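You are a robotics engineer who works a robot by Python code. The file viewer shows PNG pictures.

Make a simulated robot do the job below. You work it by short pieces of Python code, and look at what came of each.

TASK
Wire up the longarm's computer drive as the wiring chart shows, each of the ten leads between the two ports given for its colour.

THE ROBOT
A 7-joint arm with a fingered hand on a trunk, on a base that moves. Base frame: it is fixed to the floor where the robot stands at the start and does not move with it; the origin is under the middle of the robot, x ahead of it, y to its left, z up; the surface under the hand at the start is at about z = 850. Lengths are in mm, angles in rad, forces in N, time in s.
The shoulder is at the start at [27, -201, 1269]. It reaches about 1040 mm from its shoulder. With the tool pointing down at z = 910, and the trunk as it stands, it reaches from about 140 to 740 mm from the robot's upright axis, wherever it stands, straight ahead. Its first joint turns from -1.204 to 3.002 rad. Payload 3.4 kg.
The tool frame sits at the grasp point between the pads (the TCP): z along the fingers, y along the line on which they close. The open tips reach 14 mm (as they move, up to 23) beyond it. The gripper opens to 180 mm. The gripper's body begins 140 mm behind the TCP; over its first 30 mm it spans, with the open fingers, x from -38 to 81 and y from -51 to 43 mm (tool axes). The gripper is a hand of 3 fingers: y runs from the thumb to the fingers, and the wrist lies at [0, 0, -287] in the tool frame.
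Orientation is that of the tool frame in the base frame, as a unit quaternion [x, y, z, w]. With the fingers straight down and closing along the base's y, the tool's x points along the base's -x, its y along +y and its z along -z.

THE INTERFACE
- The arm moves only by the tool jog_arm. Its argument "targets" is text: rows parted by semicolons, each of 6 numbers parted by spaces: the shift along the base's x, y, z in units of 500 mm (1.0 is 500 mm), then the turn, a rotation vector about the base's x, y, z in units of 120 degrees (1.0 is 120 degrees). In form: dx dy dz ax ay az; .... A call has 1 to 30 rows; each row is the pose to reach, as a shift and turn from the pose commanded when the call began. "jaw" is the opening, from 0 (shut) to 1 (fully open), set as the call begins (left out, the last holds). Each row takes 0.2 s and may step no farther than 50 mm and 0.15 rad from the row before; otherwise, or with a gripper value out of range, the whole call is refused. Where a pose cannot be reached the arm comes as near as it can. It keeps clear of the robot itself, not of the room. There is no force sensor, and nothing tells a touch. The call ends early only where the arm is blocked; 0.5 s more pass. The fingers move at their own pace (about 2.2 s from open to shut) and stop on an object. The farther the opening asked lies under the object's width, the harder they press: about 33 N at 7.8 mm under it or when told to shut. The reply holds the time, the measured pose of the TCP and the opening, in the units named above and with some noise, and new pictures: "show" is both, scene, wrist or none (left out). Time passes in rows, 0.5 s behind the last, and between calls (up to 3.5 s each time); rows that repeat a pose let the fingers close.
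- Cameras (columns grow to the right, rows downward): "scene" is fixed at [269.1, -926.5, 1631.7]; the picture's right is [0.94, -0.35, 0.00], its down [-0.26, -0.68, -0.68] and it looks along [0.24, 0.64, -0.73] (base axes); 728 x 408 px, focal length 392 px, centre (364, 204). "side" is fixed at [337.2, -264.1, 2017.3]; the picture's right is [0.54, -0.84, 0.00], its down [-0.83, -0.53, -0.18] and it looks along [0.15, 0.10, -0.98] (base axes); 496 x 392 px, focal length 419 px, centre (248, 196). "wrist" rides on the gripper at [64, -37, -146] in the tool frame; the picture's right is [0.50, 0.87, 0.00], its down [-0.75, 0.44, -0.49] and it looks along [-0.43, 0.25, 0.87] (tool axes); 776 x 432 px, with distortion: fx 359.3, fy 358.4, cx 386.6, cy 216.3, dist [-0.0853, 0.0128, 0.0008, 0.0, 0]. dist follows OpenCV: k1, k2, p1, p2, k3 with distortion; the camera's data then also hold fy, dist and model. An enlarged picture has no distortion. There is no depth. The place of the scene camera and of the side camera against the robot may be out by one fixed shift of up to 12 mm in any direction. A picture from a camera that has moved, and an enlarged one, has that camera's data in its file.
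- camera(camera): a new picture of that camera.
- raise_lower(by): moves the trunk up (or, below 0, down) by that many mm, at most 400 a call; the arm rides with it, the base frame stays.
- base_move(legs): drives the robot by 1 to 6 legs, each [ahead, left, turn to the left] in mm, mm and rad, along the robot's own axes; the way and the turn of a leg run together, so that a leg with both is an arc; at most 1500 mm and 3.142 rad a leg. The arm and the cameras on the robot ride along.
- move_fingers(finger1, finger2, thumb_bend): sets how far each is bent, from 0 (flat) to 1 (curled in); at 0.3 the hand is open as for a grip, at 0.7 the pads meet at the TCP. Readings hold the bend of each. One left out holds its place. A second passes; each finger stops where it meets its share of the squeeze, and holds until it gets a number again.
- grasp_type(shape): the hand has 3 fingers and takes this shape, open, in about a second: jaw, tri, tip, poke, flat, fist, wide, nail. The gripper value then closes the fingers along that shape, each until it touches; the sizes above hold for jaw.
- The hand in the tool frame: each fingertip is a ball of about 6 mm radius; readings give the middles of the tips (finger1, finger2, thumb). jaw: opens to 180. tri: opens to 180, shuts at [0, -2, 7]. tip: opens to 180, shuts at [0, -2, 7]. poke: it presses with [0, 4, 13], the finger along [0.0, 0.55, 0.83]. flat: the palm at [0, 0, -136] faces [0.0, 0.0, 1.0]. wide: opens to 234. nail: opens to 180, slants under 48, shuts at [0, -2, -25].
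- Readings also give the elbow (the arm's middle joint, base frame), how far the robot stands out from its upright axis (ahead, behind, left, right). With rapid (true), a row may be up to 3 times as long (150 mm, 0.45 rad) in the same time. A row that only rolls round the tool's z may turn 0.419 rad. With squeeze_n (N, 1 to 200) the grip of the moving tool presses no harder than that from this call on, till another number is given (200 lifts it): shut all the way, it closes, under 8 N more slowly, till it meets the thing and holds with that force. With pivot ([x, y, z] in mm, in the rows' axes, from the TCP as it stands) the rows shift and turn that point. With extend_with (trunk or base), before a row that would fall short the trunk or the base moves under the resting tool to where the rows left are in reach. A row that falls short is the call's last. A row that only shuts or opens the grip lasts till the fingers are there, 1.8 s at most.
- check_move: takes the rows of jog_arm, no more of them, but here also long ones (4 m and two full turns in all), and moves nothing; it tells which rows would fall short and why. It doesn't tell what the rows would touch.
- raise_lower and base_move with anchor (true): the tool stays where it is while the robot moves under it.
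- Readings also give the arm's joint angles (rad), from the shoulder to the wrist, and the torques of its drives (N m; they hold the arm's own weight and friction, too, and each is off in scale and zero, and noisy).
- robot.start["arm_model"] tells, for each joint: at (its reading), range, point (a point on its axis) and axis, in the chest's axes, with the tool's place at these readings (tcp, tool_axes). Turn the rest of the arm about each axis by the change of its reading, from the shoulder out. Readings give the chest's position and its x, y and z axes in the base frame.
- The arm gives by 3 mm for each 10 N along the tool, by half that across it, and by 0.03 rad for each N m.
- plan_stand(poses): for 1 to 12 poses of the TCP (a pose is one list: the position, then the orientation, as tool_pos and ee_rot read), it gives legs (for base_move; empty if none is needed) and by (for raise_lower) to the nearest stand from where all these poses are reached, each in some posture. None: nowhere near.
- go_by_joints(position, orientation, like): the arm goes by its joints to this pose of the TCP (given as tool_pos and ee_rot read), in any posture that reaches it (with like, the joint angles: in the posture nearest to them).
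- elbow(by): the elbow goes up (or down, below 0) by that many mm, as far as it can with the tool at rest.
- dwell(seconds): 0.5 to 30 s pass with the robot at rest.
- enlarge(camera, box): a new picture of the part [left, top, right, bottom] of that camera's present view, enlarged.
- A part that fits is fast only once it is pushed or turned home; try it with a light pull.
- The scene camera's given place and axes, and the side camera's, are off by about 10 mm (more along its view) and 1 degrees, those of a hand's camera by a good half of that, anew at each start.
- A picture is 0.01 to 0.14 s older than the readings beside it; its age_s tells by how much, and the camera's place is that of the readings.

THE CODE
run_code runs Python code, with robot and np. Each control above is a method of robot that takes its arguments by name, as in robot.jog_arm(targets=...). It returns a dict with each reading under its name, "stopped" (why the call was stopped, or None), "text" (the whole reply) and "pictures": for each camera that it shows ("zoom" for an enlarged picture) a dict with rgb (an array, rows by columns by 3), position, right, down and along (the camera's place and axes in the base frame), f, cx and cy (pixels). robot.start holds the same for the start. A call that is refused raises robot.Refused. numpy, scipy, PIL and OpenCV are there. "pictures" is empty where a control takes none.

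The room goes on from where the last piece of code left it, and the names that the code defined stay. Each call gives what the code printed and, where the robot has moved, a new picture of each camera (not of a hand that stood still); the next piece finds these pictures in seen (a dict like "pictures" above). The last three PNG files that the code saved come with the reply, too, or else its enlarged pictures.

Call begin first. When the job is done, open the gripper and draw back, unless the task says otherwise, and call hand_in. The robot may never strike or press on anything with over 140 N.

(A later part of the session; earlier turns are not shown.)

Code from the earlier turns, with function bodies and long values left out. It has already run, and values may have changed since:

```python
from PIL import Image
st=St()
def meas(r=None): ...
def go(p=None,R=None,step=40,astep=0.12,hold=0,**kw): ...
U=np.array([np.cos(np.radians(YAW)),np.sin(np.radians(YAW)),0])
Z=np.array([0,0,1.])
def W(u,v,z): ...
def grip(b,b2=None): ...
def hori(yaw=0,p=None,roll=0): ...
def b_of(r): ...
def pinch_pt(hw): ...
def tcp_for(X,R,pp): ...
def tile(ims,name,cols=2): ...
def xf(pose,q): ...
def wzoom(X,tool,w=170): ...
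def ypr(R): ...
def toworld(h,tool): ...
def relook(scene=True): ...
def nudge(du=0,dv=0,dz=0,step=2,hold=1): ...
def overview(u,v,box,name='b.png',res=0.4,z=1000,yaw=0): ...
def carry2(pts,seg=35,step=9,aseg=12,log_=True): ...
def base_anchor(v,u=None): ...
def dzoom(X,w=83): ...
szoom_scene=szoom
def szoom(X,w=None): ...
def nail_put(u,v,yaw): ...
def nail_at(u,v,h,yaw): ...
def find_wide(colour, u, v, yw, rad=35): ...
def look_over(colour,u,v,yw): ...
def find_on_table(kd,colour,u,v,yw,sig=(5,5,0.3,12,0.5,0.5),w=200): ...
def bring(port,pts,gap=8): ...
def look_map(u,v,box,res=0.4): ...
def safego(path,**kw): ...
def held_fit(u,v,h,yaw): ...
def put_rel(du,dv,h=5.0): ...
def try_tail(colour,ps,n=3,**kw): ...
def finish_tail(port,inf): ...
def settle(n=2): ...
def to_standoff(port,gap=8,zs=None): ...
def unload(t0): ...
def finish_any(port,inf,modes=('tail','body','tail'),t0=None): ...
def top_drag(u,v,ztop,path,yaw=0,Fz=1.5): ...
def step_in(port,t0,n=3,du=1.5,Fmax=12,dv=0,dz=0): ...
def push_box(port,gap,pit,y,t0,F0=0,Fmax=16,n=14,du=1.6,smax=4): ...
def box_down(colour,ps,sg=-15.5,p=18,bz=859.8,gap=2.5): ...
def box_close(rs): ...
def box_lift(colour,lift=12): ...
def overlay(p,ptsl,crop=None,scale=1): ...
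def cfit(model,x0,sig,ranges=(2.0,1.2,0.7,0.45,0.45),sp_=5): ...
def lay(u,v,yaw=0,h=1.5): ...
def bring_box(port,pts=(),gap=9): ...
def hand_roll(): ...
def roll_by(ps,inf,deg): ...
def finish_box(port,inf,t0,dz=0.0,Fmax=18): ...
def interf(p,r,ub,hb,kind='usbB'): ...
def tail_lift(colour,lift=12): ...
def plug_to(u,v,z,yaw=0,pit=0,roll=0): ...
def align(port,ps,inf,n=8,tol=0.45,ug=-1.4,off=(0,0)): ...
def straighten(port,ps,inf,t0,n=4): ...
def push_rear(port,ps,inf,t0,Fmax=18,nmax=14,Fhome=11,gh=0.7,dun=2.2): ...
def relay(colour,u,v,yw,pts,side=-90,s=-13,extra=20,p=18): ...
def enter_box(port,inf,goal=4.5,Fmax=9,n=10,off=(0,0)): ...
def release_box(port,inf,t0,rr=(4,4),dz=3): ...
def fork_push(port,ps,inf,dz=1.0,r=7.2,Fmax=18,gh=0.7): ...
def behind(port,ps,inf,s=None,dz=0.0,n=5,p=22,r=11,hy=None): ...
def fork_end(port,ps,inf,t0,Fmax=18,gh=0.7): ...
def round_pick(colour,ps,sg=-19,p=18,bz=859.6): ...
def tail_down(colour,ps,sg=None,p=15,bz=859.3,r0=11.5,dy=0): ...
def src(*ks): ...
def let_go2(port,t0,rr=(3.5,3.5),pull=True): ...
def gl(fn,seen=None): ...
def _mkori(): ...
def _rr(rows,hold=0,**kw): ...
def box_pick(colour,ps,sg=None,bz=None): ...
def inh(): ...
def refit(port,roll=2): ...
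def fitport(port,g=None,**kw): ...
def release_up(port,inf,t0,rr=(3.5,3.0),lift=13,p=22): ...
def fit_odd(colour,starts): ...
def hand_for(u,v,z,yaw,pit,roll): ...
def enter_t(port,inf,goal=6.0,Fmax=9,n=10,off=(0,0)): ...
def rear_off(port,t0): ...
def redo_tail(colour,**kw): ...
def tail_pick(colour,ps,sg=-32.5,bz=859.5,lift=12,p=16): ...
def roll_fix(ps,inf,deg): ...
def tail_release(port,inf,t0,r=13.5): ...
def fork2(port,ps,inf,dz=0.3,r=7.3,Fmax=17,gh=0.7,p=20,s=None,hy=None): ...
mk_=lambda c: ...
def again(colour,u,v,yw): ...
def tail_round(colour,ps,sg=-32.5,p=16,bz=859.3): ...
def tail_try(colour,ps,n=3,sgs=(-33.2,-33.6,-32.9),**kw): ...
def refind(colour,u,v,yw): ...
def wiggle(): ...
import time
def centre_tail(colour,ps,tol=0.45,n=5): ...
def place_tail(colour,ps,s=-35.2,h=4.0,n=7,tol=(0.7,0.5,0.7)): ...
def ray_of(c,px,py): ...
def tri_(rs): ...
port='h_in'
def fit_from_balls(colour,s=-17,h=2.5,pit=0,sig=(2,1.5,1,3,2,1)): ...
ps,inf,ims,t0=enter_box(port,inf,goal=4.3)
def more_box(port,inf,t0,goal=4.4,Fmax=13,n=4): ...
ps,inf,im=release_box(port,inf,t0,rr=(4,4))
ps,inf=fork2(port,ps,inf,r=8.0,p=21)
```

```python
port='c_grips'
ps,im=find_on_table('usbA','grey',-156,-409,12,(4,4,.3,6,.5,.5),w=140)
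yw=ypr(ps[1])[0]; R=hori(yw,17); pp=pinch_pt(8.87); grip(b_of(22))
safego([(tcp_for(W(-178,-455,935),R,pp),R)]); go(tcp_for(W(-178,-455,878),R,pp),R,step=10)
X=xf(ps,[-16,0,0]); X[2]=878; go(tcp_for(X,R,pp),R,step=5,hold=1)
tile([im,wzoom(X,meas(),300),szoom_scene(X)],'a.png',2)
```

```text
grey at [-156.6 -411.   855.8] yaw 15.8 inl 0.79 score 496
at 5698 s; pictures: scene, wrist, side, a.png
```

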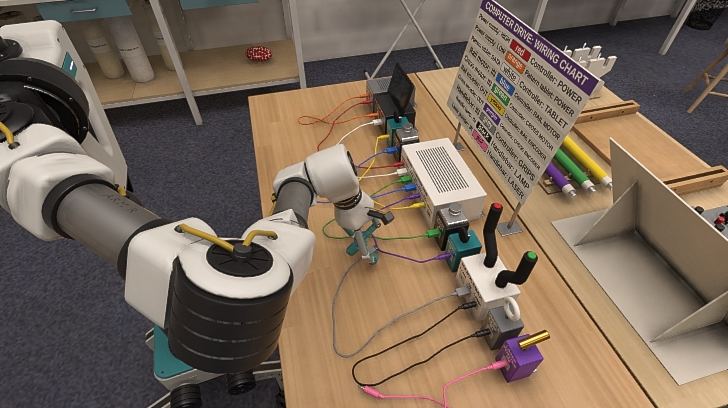

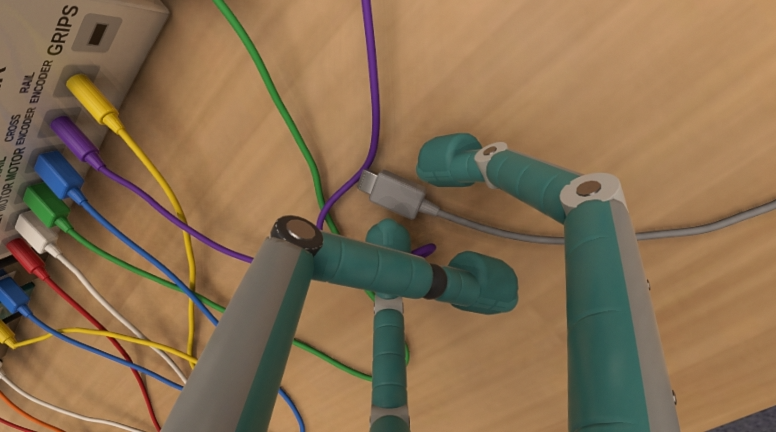

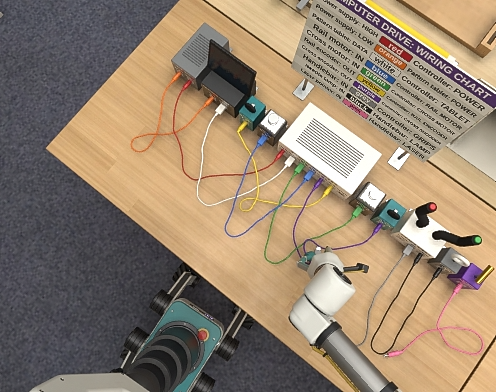

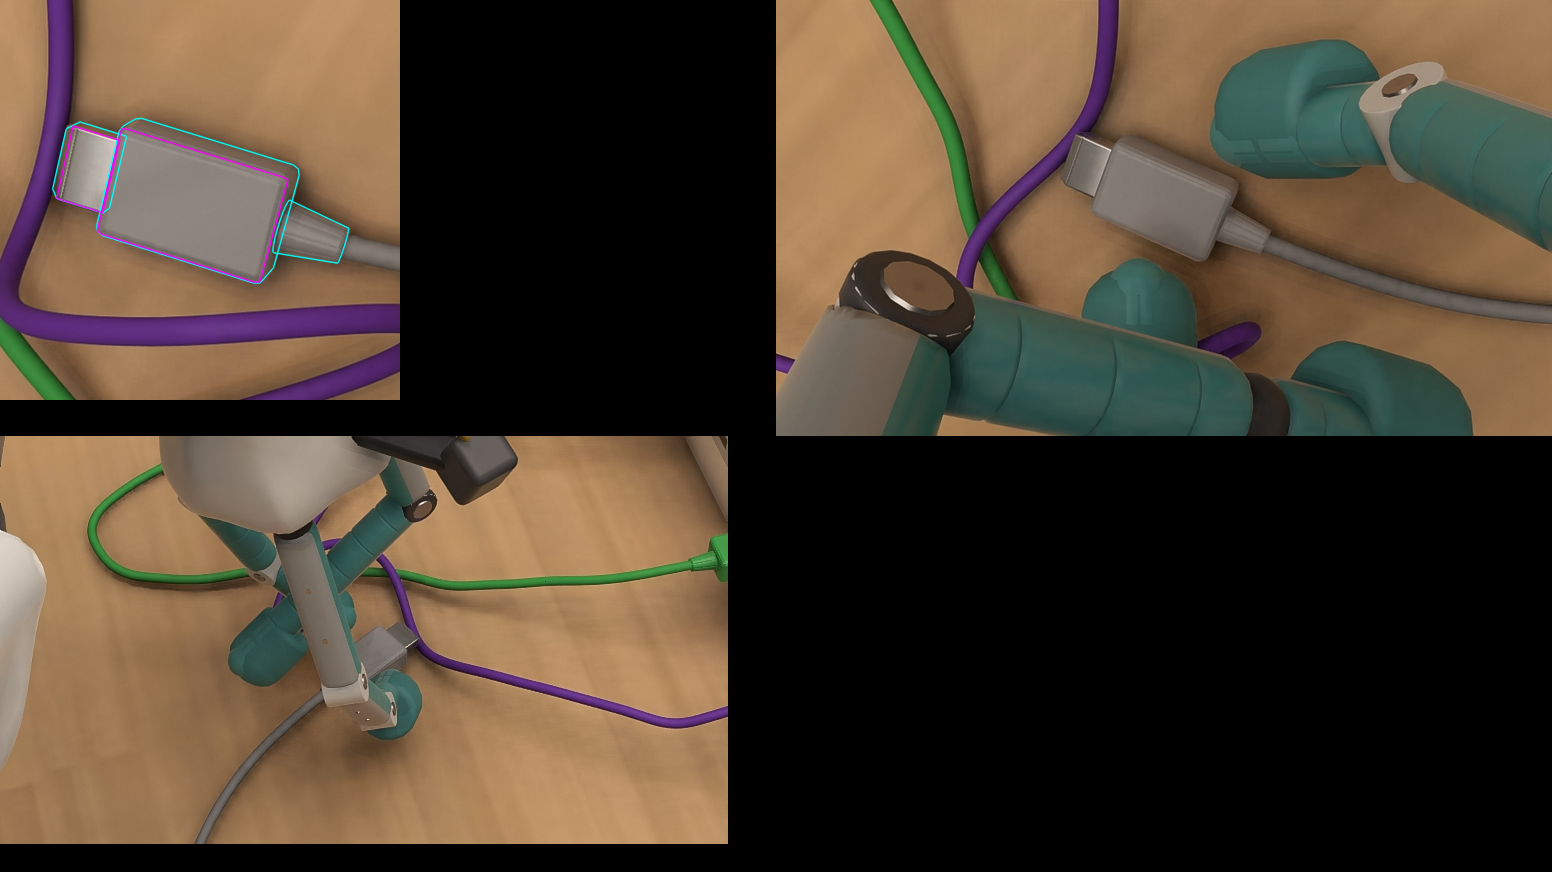

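```python
ps=box_pick('grey',ps); ps,inf,im=fit_from_balls('grey'); tile(st.dbg[:3]+[im],'a.png',2); inh()
```

```text
grey at [-157.1 -404.1  856.3] yaw 25.4 inl 0.87 score 388
grey at [-157.7 -405.2  856.4] yaw 25.1 inl 0.80 score 457
  balls [[-18.3, -18.6, 2.0], [-18.8, 16.5, 2.7]] mid [-18.5  -1.1   2.3] dyaw -0.3 bz 859.1
grey at [-157.7 -405.1  856.4] yaw 25.1 inl 0.81 score 459
  balls [[-18.0, -18.5, 1.9], [-18.5, 16.6, 2.6]] mid [-18.3  -1.    2.2] dyaw -0.3 bz 858.9
grey at [-156.1 -405.   857. ] yaw 25.0 inl 0.81 score 474
  balls [[-17.5, -16.2, 1.6], [-18.6, 17.4, 2.8]] mid [-18.    0.6   2.2] dyaw -0.4 bz 858.5
  first [[16.1, 8.2, 8.4], [-14.3, 9.3, 6.6]]
  r 12.6 [[13.0, 6.0, 6.8], [-13.1, 6.6, 8.3]]
[[14.0, 2.5, 8.8], [-12.8, 1.5, 8.7]]
plug [-150.8 -399.4  869.2] ypr [30.1  2.8  0.5] inl 0.73 balls [-18.4 -13.4   1.3] [-14.9  12.8   2.2]
frac 0.93 relyaw 4.9 [[13.6, 3.0, 9.6], [-12.8, 1.5, 8.7]]
plug [-150.9 -399.   869.4] ypr [30.7  1.5 -0.2] inl 0.76 balls [-18.5 -13.3   0.8] [-14.8  12.9   2.1]
plug [-151. -399.  869.] [30.7  1.5 -0.2] H [ -1.4 -13.3  14.9] [[13.6, 3.0, 9.6], [-12.8, 1.5, 8.7]] [211.6, -694.0, 1302.1]
at 5716 s; pictures: scene, wrist, side, a.png
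```

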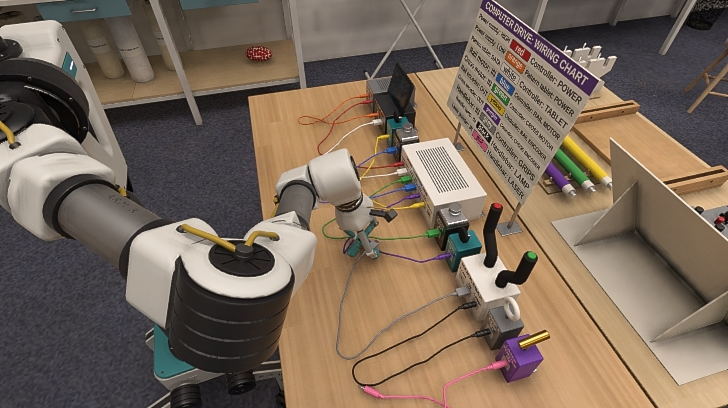

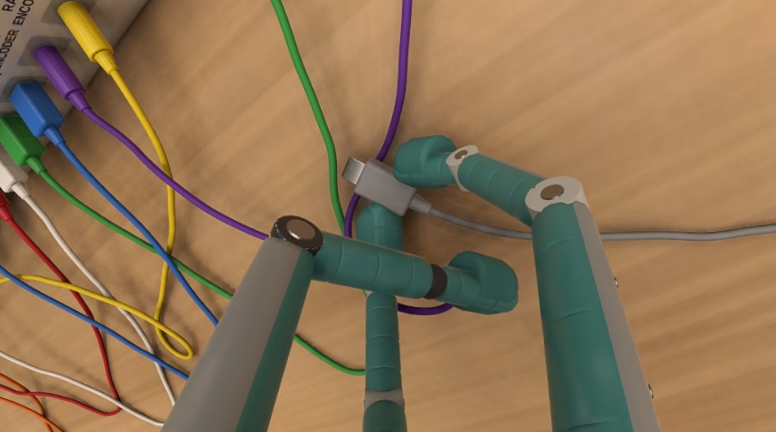

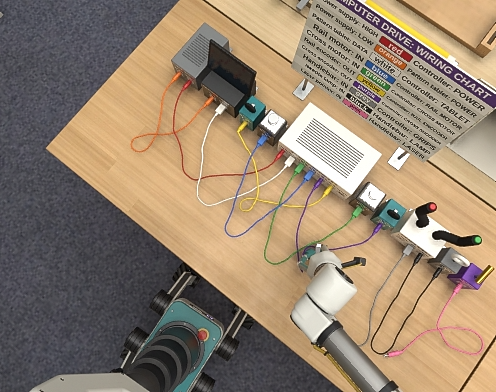

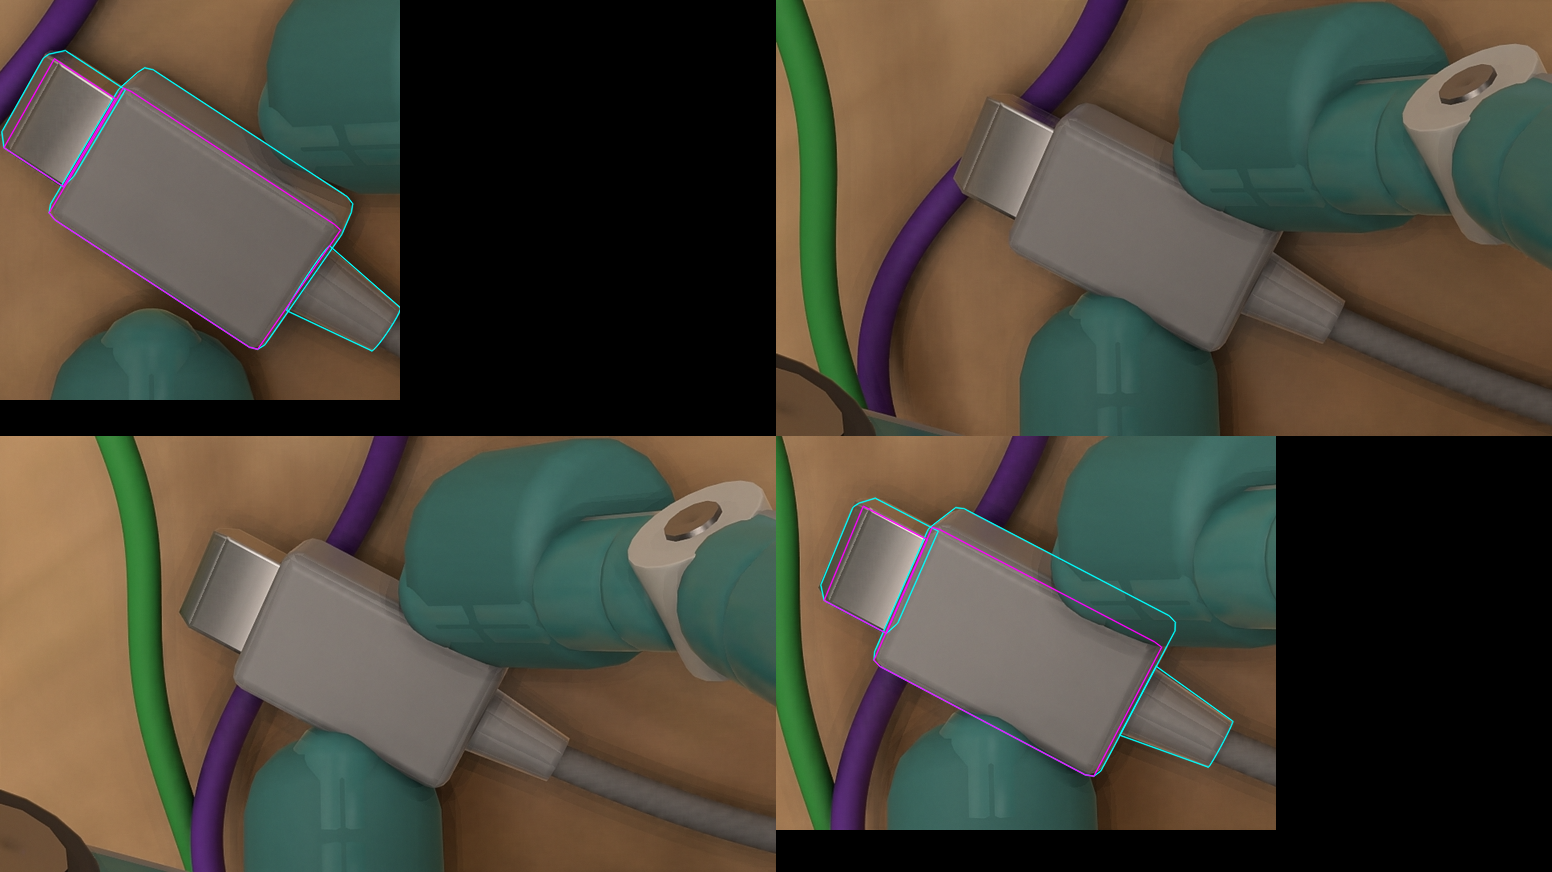

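```python
carry2([(-148,-412,872,20),(-140,-415,876,10),(-130,-410,880,0)],seg=10,step=5,aseg=5); inh()
X=toworld(st.H,meas())[0]; tile([wzoom(X,meas(),300),szoom_scene(X)],'a.png',2)
```

```text
relyaw [5.0, 4.8, 4.8, 4.9, 5.0, 5.0, 5.0, 5.0, 5.0]
plug [-130. -413.  881.] [0.  3.4 0.1] H [ -1.4 -13.3  14.9] [[13.6, 3.0, 9.6], [-12.8, 2.6, 9.2]] [239.6, -672.6, 1298.2]
at 5724 s; pictures: scene, wrist, side, a.png
```

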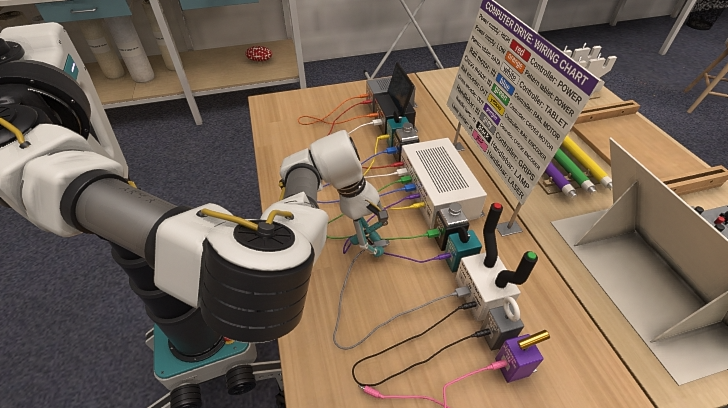

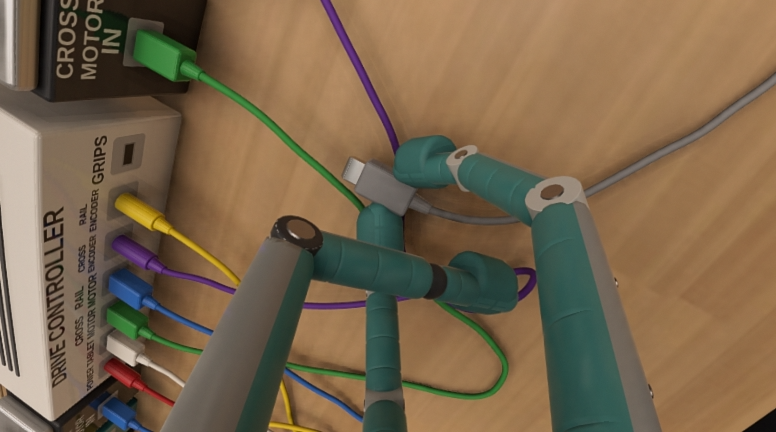

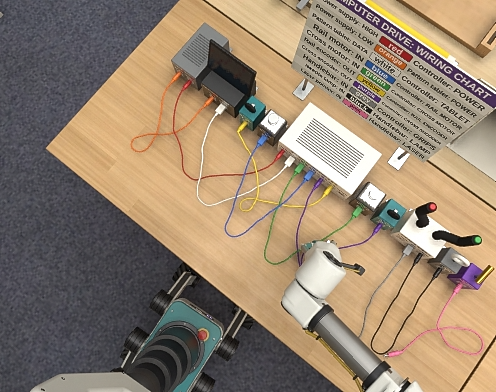

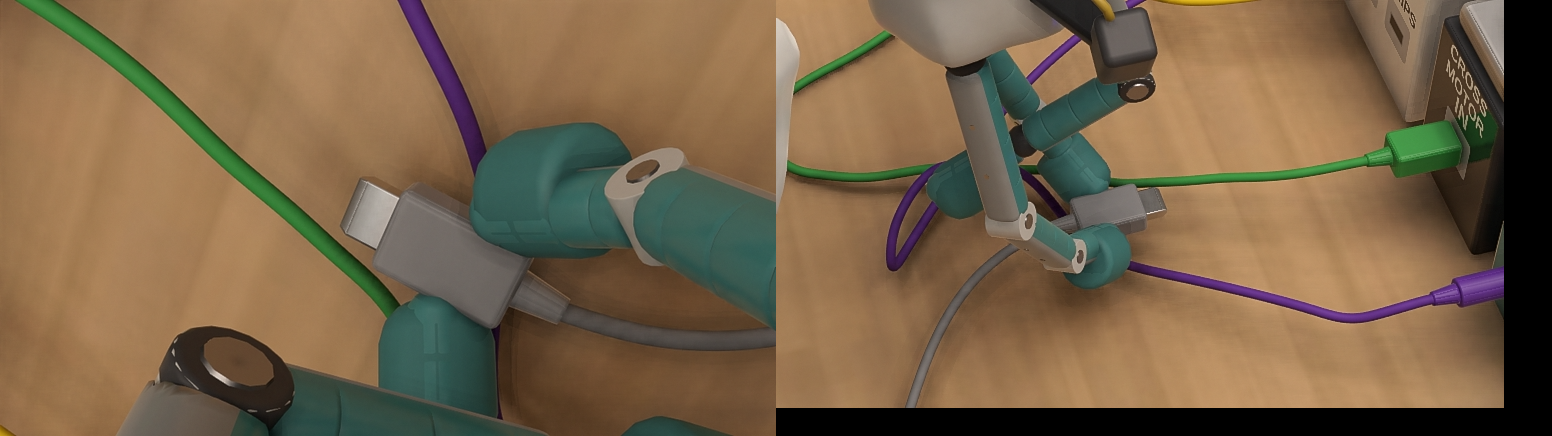

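```python
carry2([(-110,-398,893,0),(-75,-365,894,0),(-48,-359.2,889,0)],seg=18,step=6,aseg=7); inh()
ps,im=relook(); ps,inf,im=to_standoff(port,gap=9); tile([im],'a.png',1)
```

```text
relyaw [5.0, 5.1, 5.1, 5.0, 4.9, 4.9, 4.7]
plug [ -49. -361.  890.] [-0.2  3.8  0.8] H [ -1.4 -13.3  15.1] [[13.6, 3.0, 9.6], [-12.8, 2.6, 9.2]] [291.3, -612.7, 1302.3]
plug [ -47.7 -362.   889.8] ypr [-0.3  3.8  2.2] inl 0.79 balls [-18.3 -13.4   2.1] [-15.8  12.9   1.5]
tip [-7.8 -2.   0.1] root [-16.7  -2.    0.1] ypr [-0.3  0.6  3.1] inl 0.67 ncc 0.67 dt [ 1.2 -0.4 -0.6] [0.1 0.2] balls [-18.2 -13.5   2.7] [-15.9  12.7   1.8]
at 5733 s; pictures: scene, wrist, side, a.png
```

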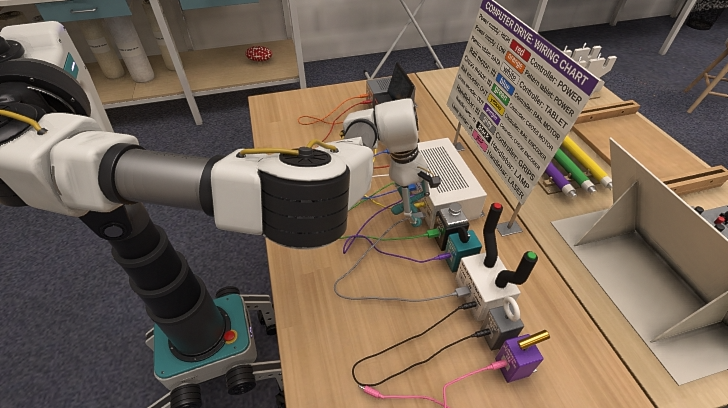

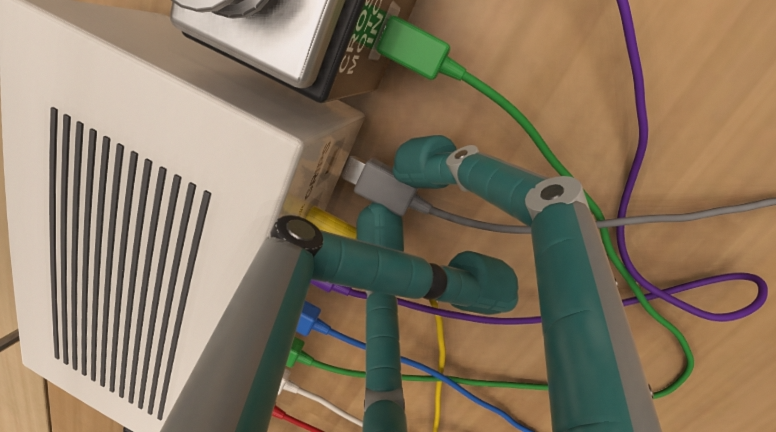

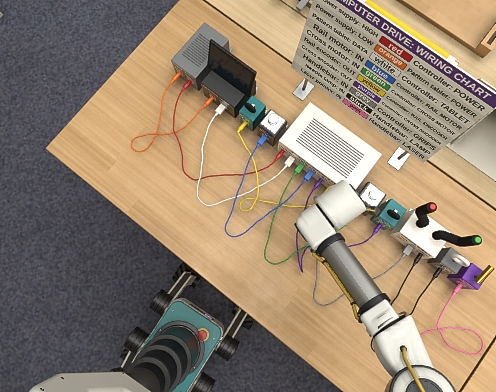

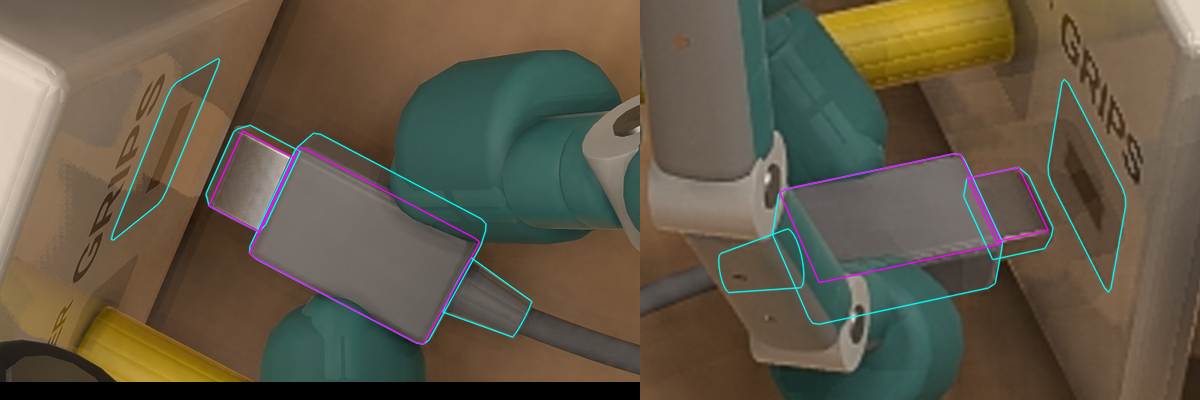

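```python
ps,inf,ims=align(port,ps,inf,ug=-2.5,n=4)
for r_ in (0,3,6):
    ps,inf,im=refit(port,r_)
tile([im,wzoom(xf(ps,[2,0,0]),meas(),70),szoom(xf(ps,[2,0,0]),40)],'a.png',2)
```

```text
tip [-5.  -1.1 -0.3] root [-13.9  -1.1  -0.2] ypr [ 0.  -0.3  2.6] inl 0.78 ncc 0.63 dt [ 0.4 -1.3 -0.8] [0.1 0.2] balls [-18.2 -13.5   2.5] [-15.8  12.8   1.8]
tip [-3.   0.5 -0.1] root [-11.9   0.5   0. ] ypr [ 0.2 -0.7  3.9] inl 0.76 ncc 0.53 dt [ 0.4  0.2 -0.2] [0.1 0.2] balls [-18.3 -13.5   2.8] [-15.8  12.8   1.6]
tip [-2.7  0.8  0.1] root [-11.6   0.7   0.2] ypr [ 0.2 -0.8  5.4] inl 0.77 ncc 0.53 dt [ 0.4  0.1 -0.2] [0.1 0.2] balls [-18.3 -13.4   3.3] [-15.7  12.8   1.3]
tip [-2.1  1.  -0.6] root [-11.    0.9  -0.5] ypr [ 0.2 -0.8  5.6] inl 0.78 ncc 0.52 dt [ 2.  -0.8  0.5] [0.1 0.2] balls [-18.4 -13.3   3.2] [-15.8  12.9   1.1]
tip [-2.1  1.  -0.6] root [-11.    1.   -0.5] ypr [ 0.3 -0.9  0.6] inl 0.77 ncc 0.52 dt [ 2.  -0.8  0.4] [0.1 0.2] balls [-18.4 -13.5   1.8] [-15.8  12.7   2.1]
tip [-2.1  1.  -0.6] root [-11.    0.9  -0.5] ypr [ 0.3 -1.   3.4] inl 0.73 ncc 0.52 dt [ 2.  -0.8  0.3] [0.1 0.2] balls [-18.4 -13.4   2.4] [-15.8  12.9   1.4]
tip [-2.1  0.9 -0.5] root [-11.    0.9  -0.4] ypr [ 0.1 -0.5  5.9] inl 0.77 ncc 0.52 dt [ 2.  -0.8  0.3] [0.1 0.2] balls [-18.3 -13.3   3.1] [-15.8  12.9   0.9]
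at 5736 s; pictures: scene, wrist, side
```

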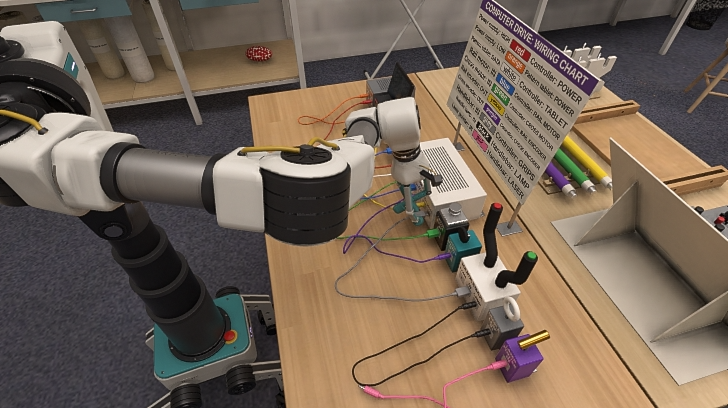

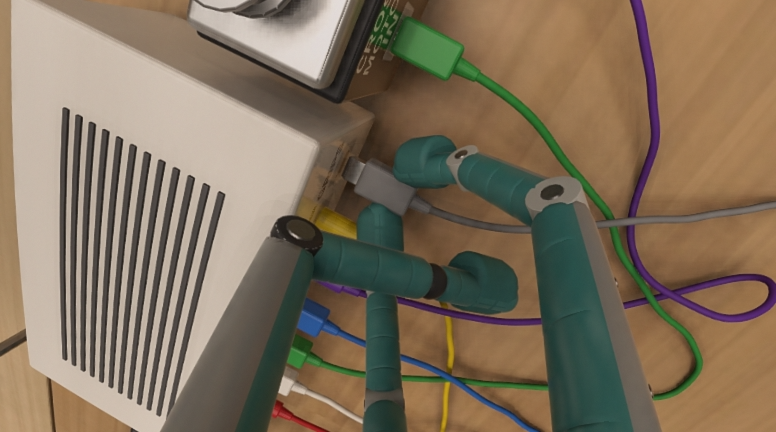

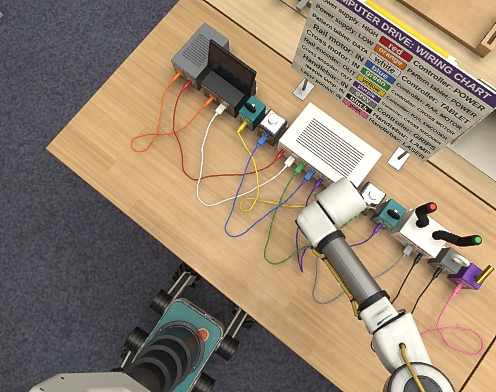

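```python
ps,inf,im=refit(port,1)
tile([im,wzoom(xf(ps,[2,0,0]),meas(),70),szoom(xf(ps,[2,0,0]),40)],'b.png',2)
```

```text
tip [-2.1  1.  -0.6] root [-11.    0.9  -0.4] ypr [ 0.4 -1.1  1.3] inl 0.76 ncc 0.52 dt [ 2.  -0.8  0.2] [0.1 0.2] balls [-18.4 -13.4   1.8] [-15.8  12.9   1.7]
at 5736 s; pictures: none, as the robot has not moved
```

```python
import os
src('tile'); print(os.getcwd(),[(f,os.path.getsize(f),time.time()-os.path.getmtime(f)) for f in os.listdir('.') if f.endswith('.png')])
print(im.shape, Image.open('b.png').size)
```

```text
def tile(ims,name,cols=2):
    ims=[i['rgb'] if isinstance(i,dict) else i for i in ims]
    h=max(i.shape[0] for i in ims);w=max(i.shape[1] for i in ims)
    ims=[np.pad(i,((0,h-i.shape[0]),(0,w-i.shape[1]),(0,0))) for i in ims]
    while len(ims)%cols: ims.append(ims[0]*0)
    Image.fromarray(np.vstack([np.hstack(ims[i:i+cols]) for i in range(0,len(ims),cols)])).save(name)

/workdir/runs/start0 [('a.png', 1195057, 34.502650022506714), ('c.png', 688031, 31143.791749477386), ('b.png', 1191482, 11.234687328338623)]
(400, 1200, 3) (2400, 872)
at 5736 s; pictures: none, as the robot has not moved
```

```python
tile([im],'a.png',1); tile([wzoom(xf(ps,[2,0,0]),meas(),70),szoom(xf(ps,[2,0,0]),40)],'b.png',2)
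```

```text
at 5736 s; pictures: a.png, b.png
```

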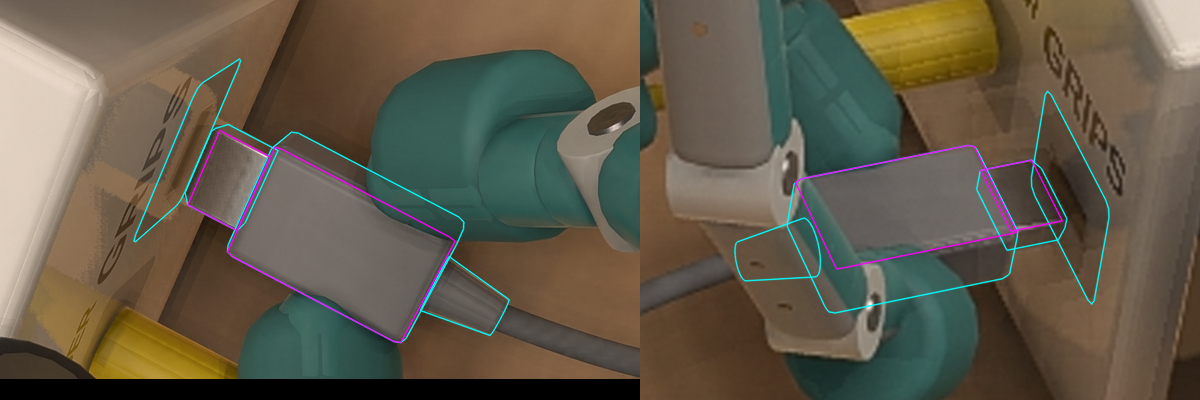

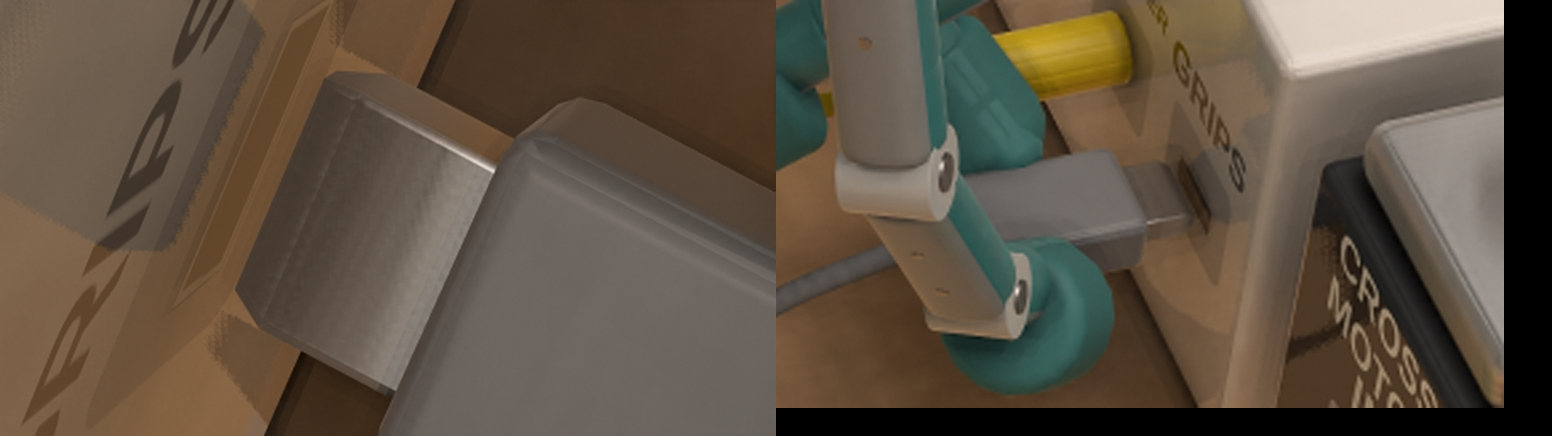

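```python
for k in range(5):
    t=inf['tip']
    if np.hypot(t[1],t[2])<0.4: break
    nudge(0.0,-0.6*t[1],-0.6*t[2],step=1); ps,inf,im=refit(port,1)
tile([im],'a.png',1)
if np.hypot(*inf['tip'][1:])<0.6:
    ps,inf,ims,t0=enter_box(port,inf,goal=3.7); tile(ims[-2:],'a.png',1)
```

```text
tip [-2.3 -1.3  0.5] root [-11.2  -1.3   0.7] ypr [ 0.2 -0.8  1.6] inl 0.76 ncc 0.55 dt [ 1.  -0.2 -0. ] [0.1 0.2] balls [-18.3 -13.5   2. ] [-15.8  12.8   1.8]
tip [-2.3 -0.8  0.8] root [-11.2  -0.8   0.9] ypr [ 0.1 -0.6  1.4] inl 0.75 ncc 0.55 dt [ 1.6 -0.2  0. ] [0.1 0.2] balls [-18.2 -13.5   2.1] [-15.8  12.8   2. ]
tip [-1.7  0.4  0.4] root [-10.6   0.4   0.5] ypr [-0.1 -0.2  1.4] inl 0.68 ncc 0.52 dt [ 1.4 -1.4 -0.6] [0.1 0.2] balls [-18.2 -13.6   2.4] [-15.8  12.7   2.2]
tip [-1.7  0.4  0.6] root [-10.6   0.5   0.6] ypr [-0.2  0.2  1.5] inl 0.66 ncc 0.51 dt [ 1.4 -1.4 -0.4] [0.1 0.2] balls [-18.2 -13.7   2.6] [-15.9  12.6   2.4]
tip [-2.5 -0.2 -0.7] root [-11.4  -0.2  -0.6] ypr [ 0.2 -0.8  1.5] inl 0.76 ncc 0.55 dt [ 1.6 -0.2  0.3] [0.1 0.2] balls [-18.3 -13.6   2.3] [-15.8  12.7   2.1]
at 5738 s; pictures: scene, wrist, side, a.png
```

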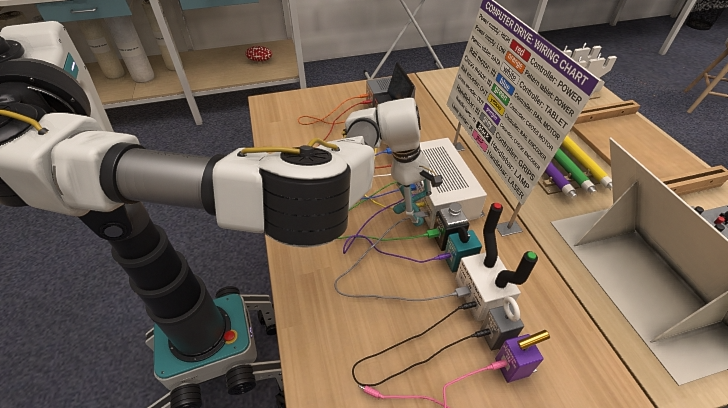

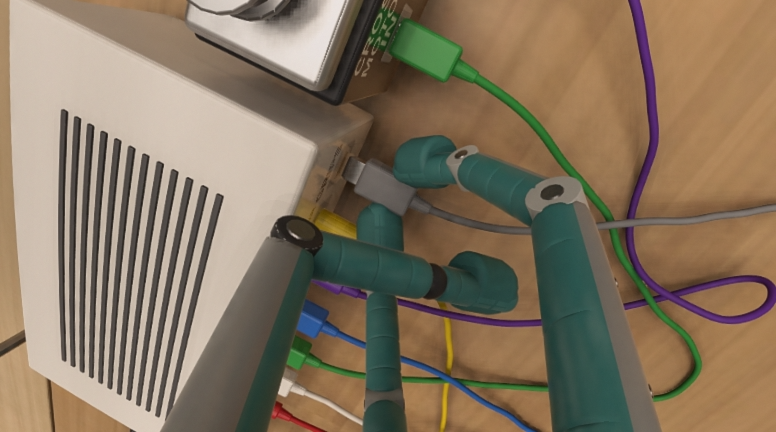

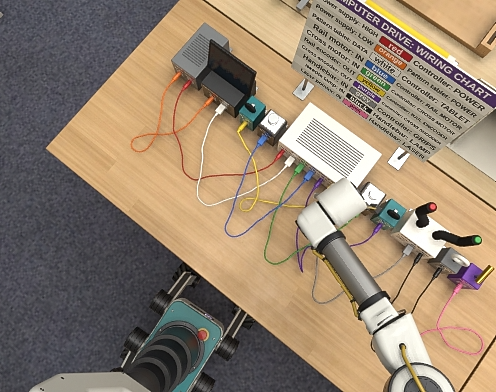

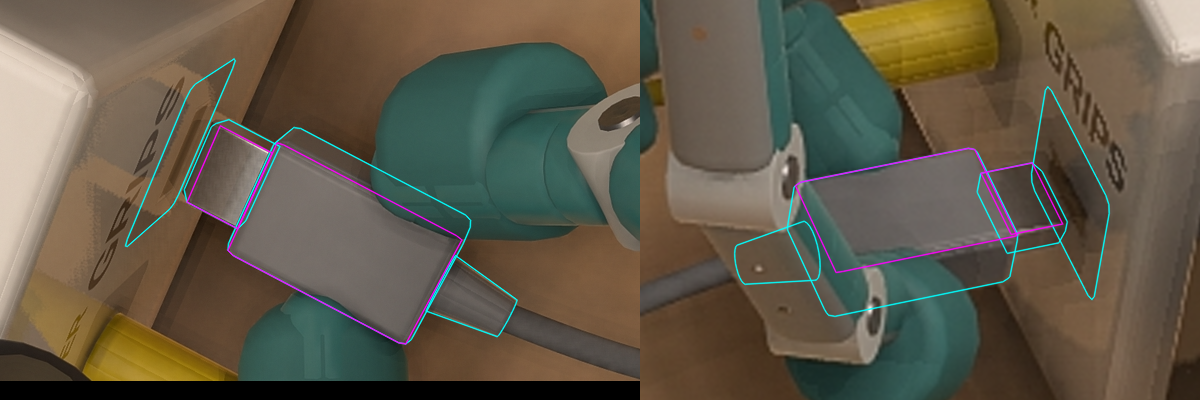

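```python
ps,inf,ims,t0=enter_box(port,inf,goal=3.7); tile(ims[-2:],'a.png',1)
```

```text
tip [-1.1 -0.7 -0.5] root [-10.   -0.7  -0.4] ypr [-0.  -0.4  2.5] inl 0.70 ncc 0.52 dt [ 0.7  0.  -0.1] [0.1 0.3] balls [-18.2 -13.6   2.7] [-15.8  12.7   2.1]
     F [-1.1 -0.3  1.8] [[13.6, 3.0, 9.6], [-12.8, 2.6, 9.2]]
tip [-0.2  1.2  0.2] root [-9.1  1.4  0. ] ypr [-0.7  1.4  2.8] inl 0.77 ncc 0.45 dt [ 1.7 -1.9  0.4] [0.1 0.2] balls [-18.2 -13.6   3.1] [-16.1  12.7   2.2]
     F [-0.2  0.5  0.5] [[13.6, 3.0, 9.6], [-12.8, 2.6, 9.2]]
tip [-0.   0.6  0.9] root [-8.9  0.5  0.9] ypr [0.7 0.5 3. ] inl 0.78 ncc 0.36 dt [-0.1 -1.4 -0.6] [0.1 0.3] balls [-17.9 -13.4   2.9] [-15.1  12.8   2. ]
     F [0.2 0.2 1. ] [[13.6, 3.0, 9.6], [-12.8, 2.6, 9.2]]
tip [ 0.6  1.  -0.1] root [-8.3  0.8 -0.5] ypr [1.7 2.7 3.6] inl 0.82 ncc 0.36 dt [ 1.5 -0.1  0.8] [0.1 0.2] balls [-18.3 -12.5   2.4] [-15.2  12.7   2.3]
     F [ 2.7  0.3 -0.1] [[12.9, 4.5, 10.4], [-12.5, 3.8, 8.9]]
tip [0.6 0.9 0. ] root [-8.2  0.7 -0.5] ypr [1.4 3.5 3.3] inl 0.80 ncc 0.35 dt [ 1.4 -0.1  0.8] [0.1 0.3] balls [-18.  -12.4   2.5] [-14.9  12.9   2.5]
     F [2.9 0.3 0.1] [[12.9, 4.5, 10.4], [-12.5, 3.8, 8.9]]
tip [1.1 0.3 0.6] root [-7.8  0.2  0. ] ypr [0.9 3.7 2.8] inl 0.82 ncc 0.35 dt [ 0.7 -0.7 -0.3] [0.1 0.2] balls [-18.2 -13.8   2.8] [-16.6  12.9   2.2]
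     F [3.2 0.  0.1] [[14.3, 5.3, 10.1], [-12.4, 6.1, 9.1]]
tip [1.7 0.3 0.4] root [-7.1  0.2 -0.3] ypr [1.  4.6 2.1] inl 0.84 ncc 0.39 dt [ 1.1 -0.6  0.3] [0.1 0.2] balls [-17.6 -13.9   2.8] [-16.   12.8   2.5]
     F [ 4.3  0.4 -0.2] [[14.3, 5.3, 10.1], [-12.4, 6.1, 9.1]]
gap 6.8 depth 2.1 yaw 1.4 pit 3.4 roll 1.0 off [0.2 0.1] inl 0.88 ncc 0.40 score 725 dt [1.5 0.2 0.2] balls [-17.4 -12.7   2.9] [-14.9  12.1   2.7]
     F [ 6.1  0.7 -0.1] [[13.6, 6.6, 9.4], [-11.4, 6.6, 9.0]]
gap 6.7 depth 2.2 yaw 1.1 pit 2.2 roll 1.0 off [0.1 0. ] inl 0.81 ncc 0.33 score 711 dt [ 1.3 -1.2 -0. ] balls [-17.  -12.5   1.7] [-14.   12.4   2.5]
     F [6.9 0.5 0.5] [[13.7, 7.3, 10.2], [-11.4, 6.6, 9.0]]
gap 6.6 depth 2.3 yaw 1.0 pit 4.1 roll 0.5 off [ 0.3 -0.1] inl 0.85 ncc 0.34 score 668 dt [ 1.2 -1.3 -0.1] balls [-15.2 -12.8   2.7] [-15.5  13.3   2.5]
     F [ 8.   0.  -0.4] [[13.6, 6.7, 9.2], [-12.4, 9.4, 8.6]]
gap 5.6 depth 3.3 yaw 0.7 pit 0.9 roll 0.4 off [0.2 0.1] inl 0.83 ncc 0.37 score 660 dt [0.7 0.7 0.6] balls [-15.8 -13.6   1.7] [-15.4  13.3   2.9]
     F [6.6 0.2 1.3] [[14.4, 7.6, 10.4], [-12.4, 9.4, 8.6]]
gap 5.5 depth 3.4 yaw 0.6 pit 0.5 roll 0.3 off [ 0.1 -0. ] inl 0.81 ncc 0.35 score 662 dt [ 0.5 -1.1  0.5] balls [-15.  -13.3   1.5] [-14.7  13.6   2.8]
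     F [7.7 0.5 0.8] [[14.4, 7.6, 10.4], [-12.4, 9.4, 8.6]]
gap 5.3 depth 3.6 yaw -0.5 pit -0.4 roll -0.1 off [0.1 0. ] inl 0.80 ncc 0.30 score 637 dt [ 1.4 -1.  -1.1] balls [-13.5 -12.4   1.2] [-13.   12.1   2.4]
     F [ 8.9  1.  -0.5] [[13.8, 7.8, 10.5], [-10.6, 8.8, 9.0]]
gap 5.2 depth 3.7 yaw -0.9 pit 2.7 roll 0.1 off [ 0.2 -0.1] inl 0.79 ncc 0.36 score 590 dt [ 2.3 -0.5  1.1] balls [-13.9 -12.7   1.9] [-11.7  13.8   3. ]
     F [ 9.   0.9 -0. ] [[14.2, 9.1, 9.4], [-12.3, 8.5, 8.3]]
at 5756 s; pictures: scene, wrist, side, a.png
```

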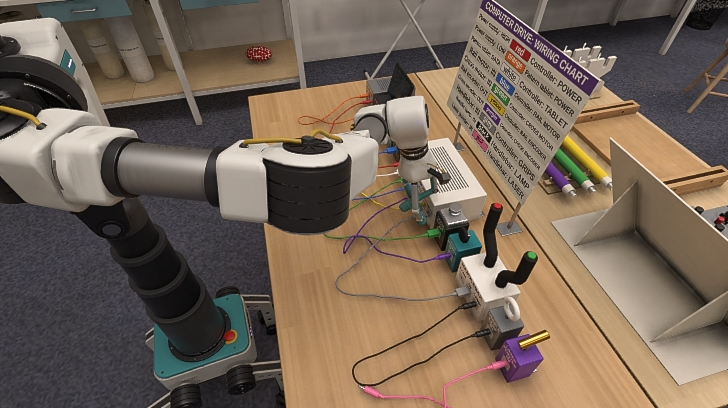

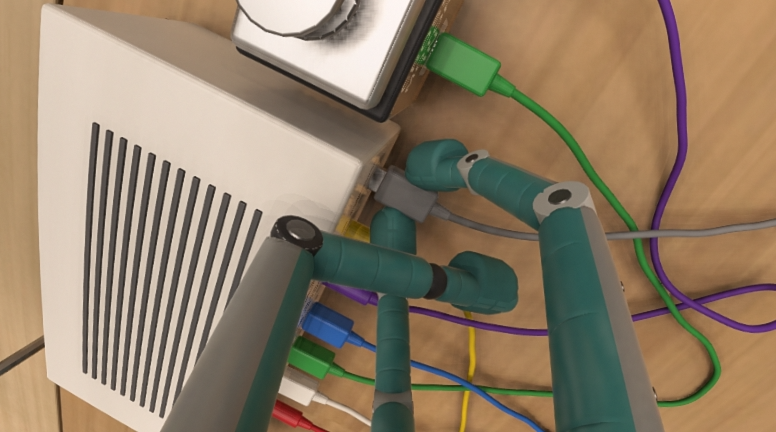

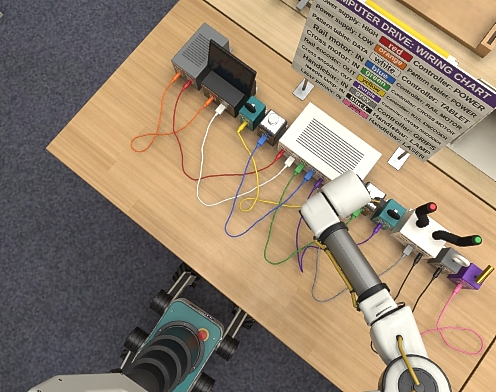

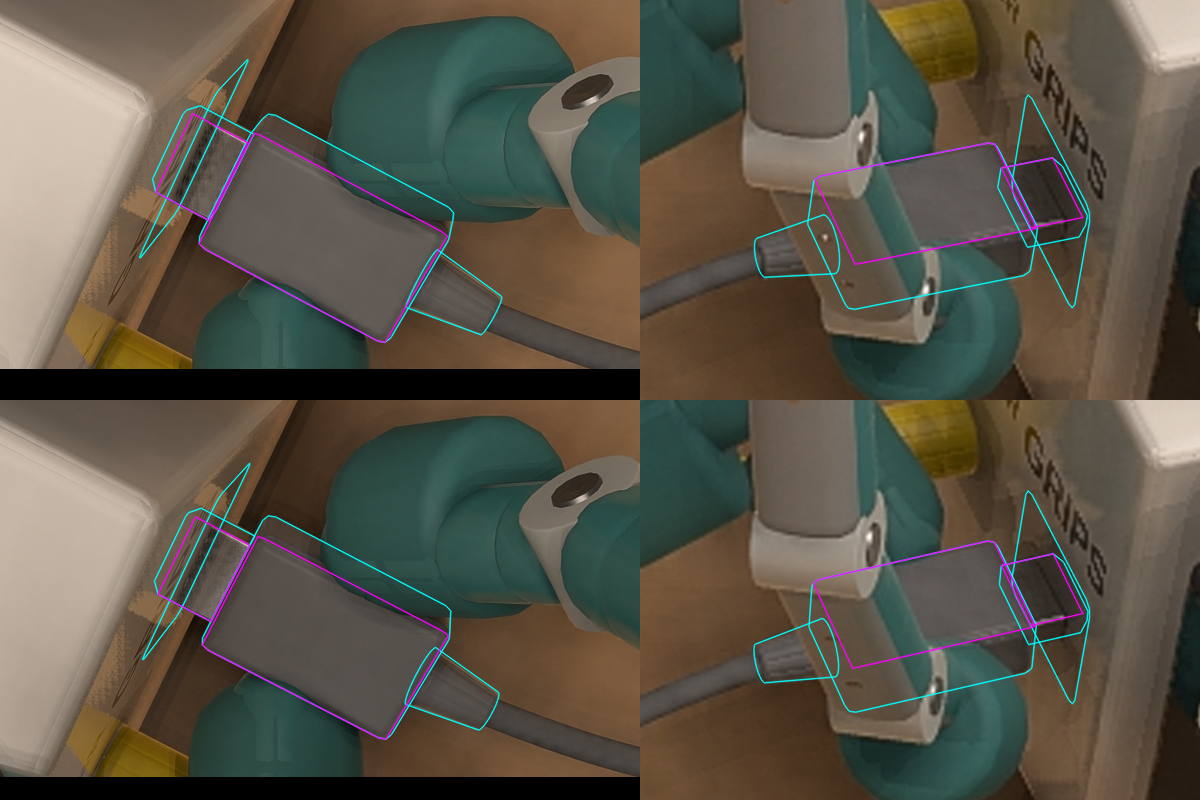

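```python
ps,inf,im=release_box(port,inf,t0,rr=(4.5,3.8),dz=2); tile([im],'a.png',1)
```

```text
[[16.3, 8.3, 8.1], [-15.5, 9.9, 7.7]]
gap 5.3 depth 3.6 yaw -2.2 pit -3.2 roll 3.5 off [0.3 0.2] inl 0.93 ncc 0.52 score 919 dt [ 1.8 -0.9 -0.5] balls [-30.  -13.5   4.2] [-30.9  16.    2.1]
at 5762 s; pictures: scene, wrist, side, a.png
```

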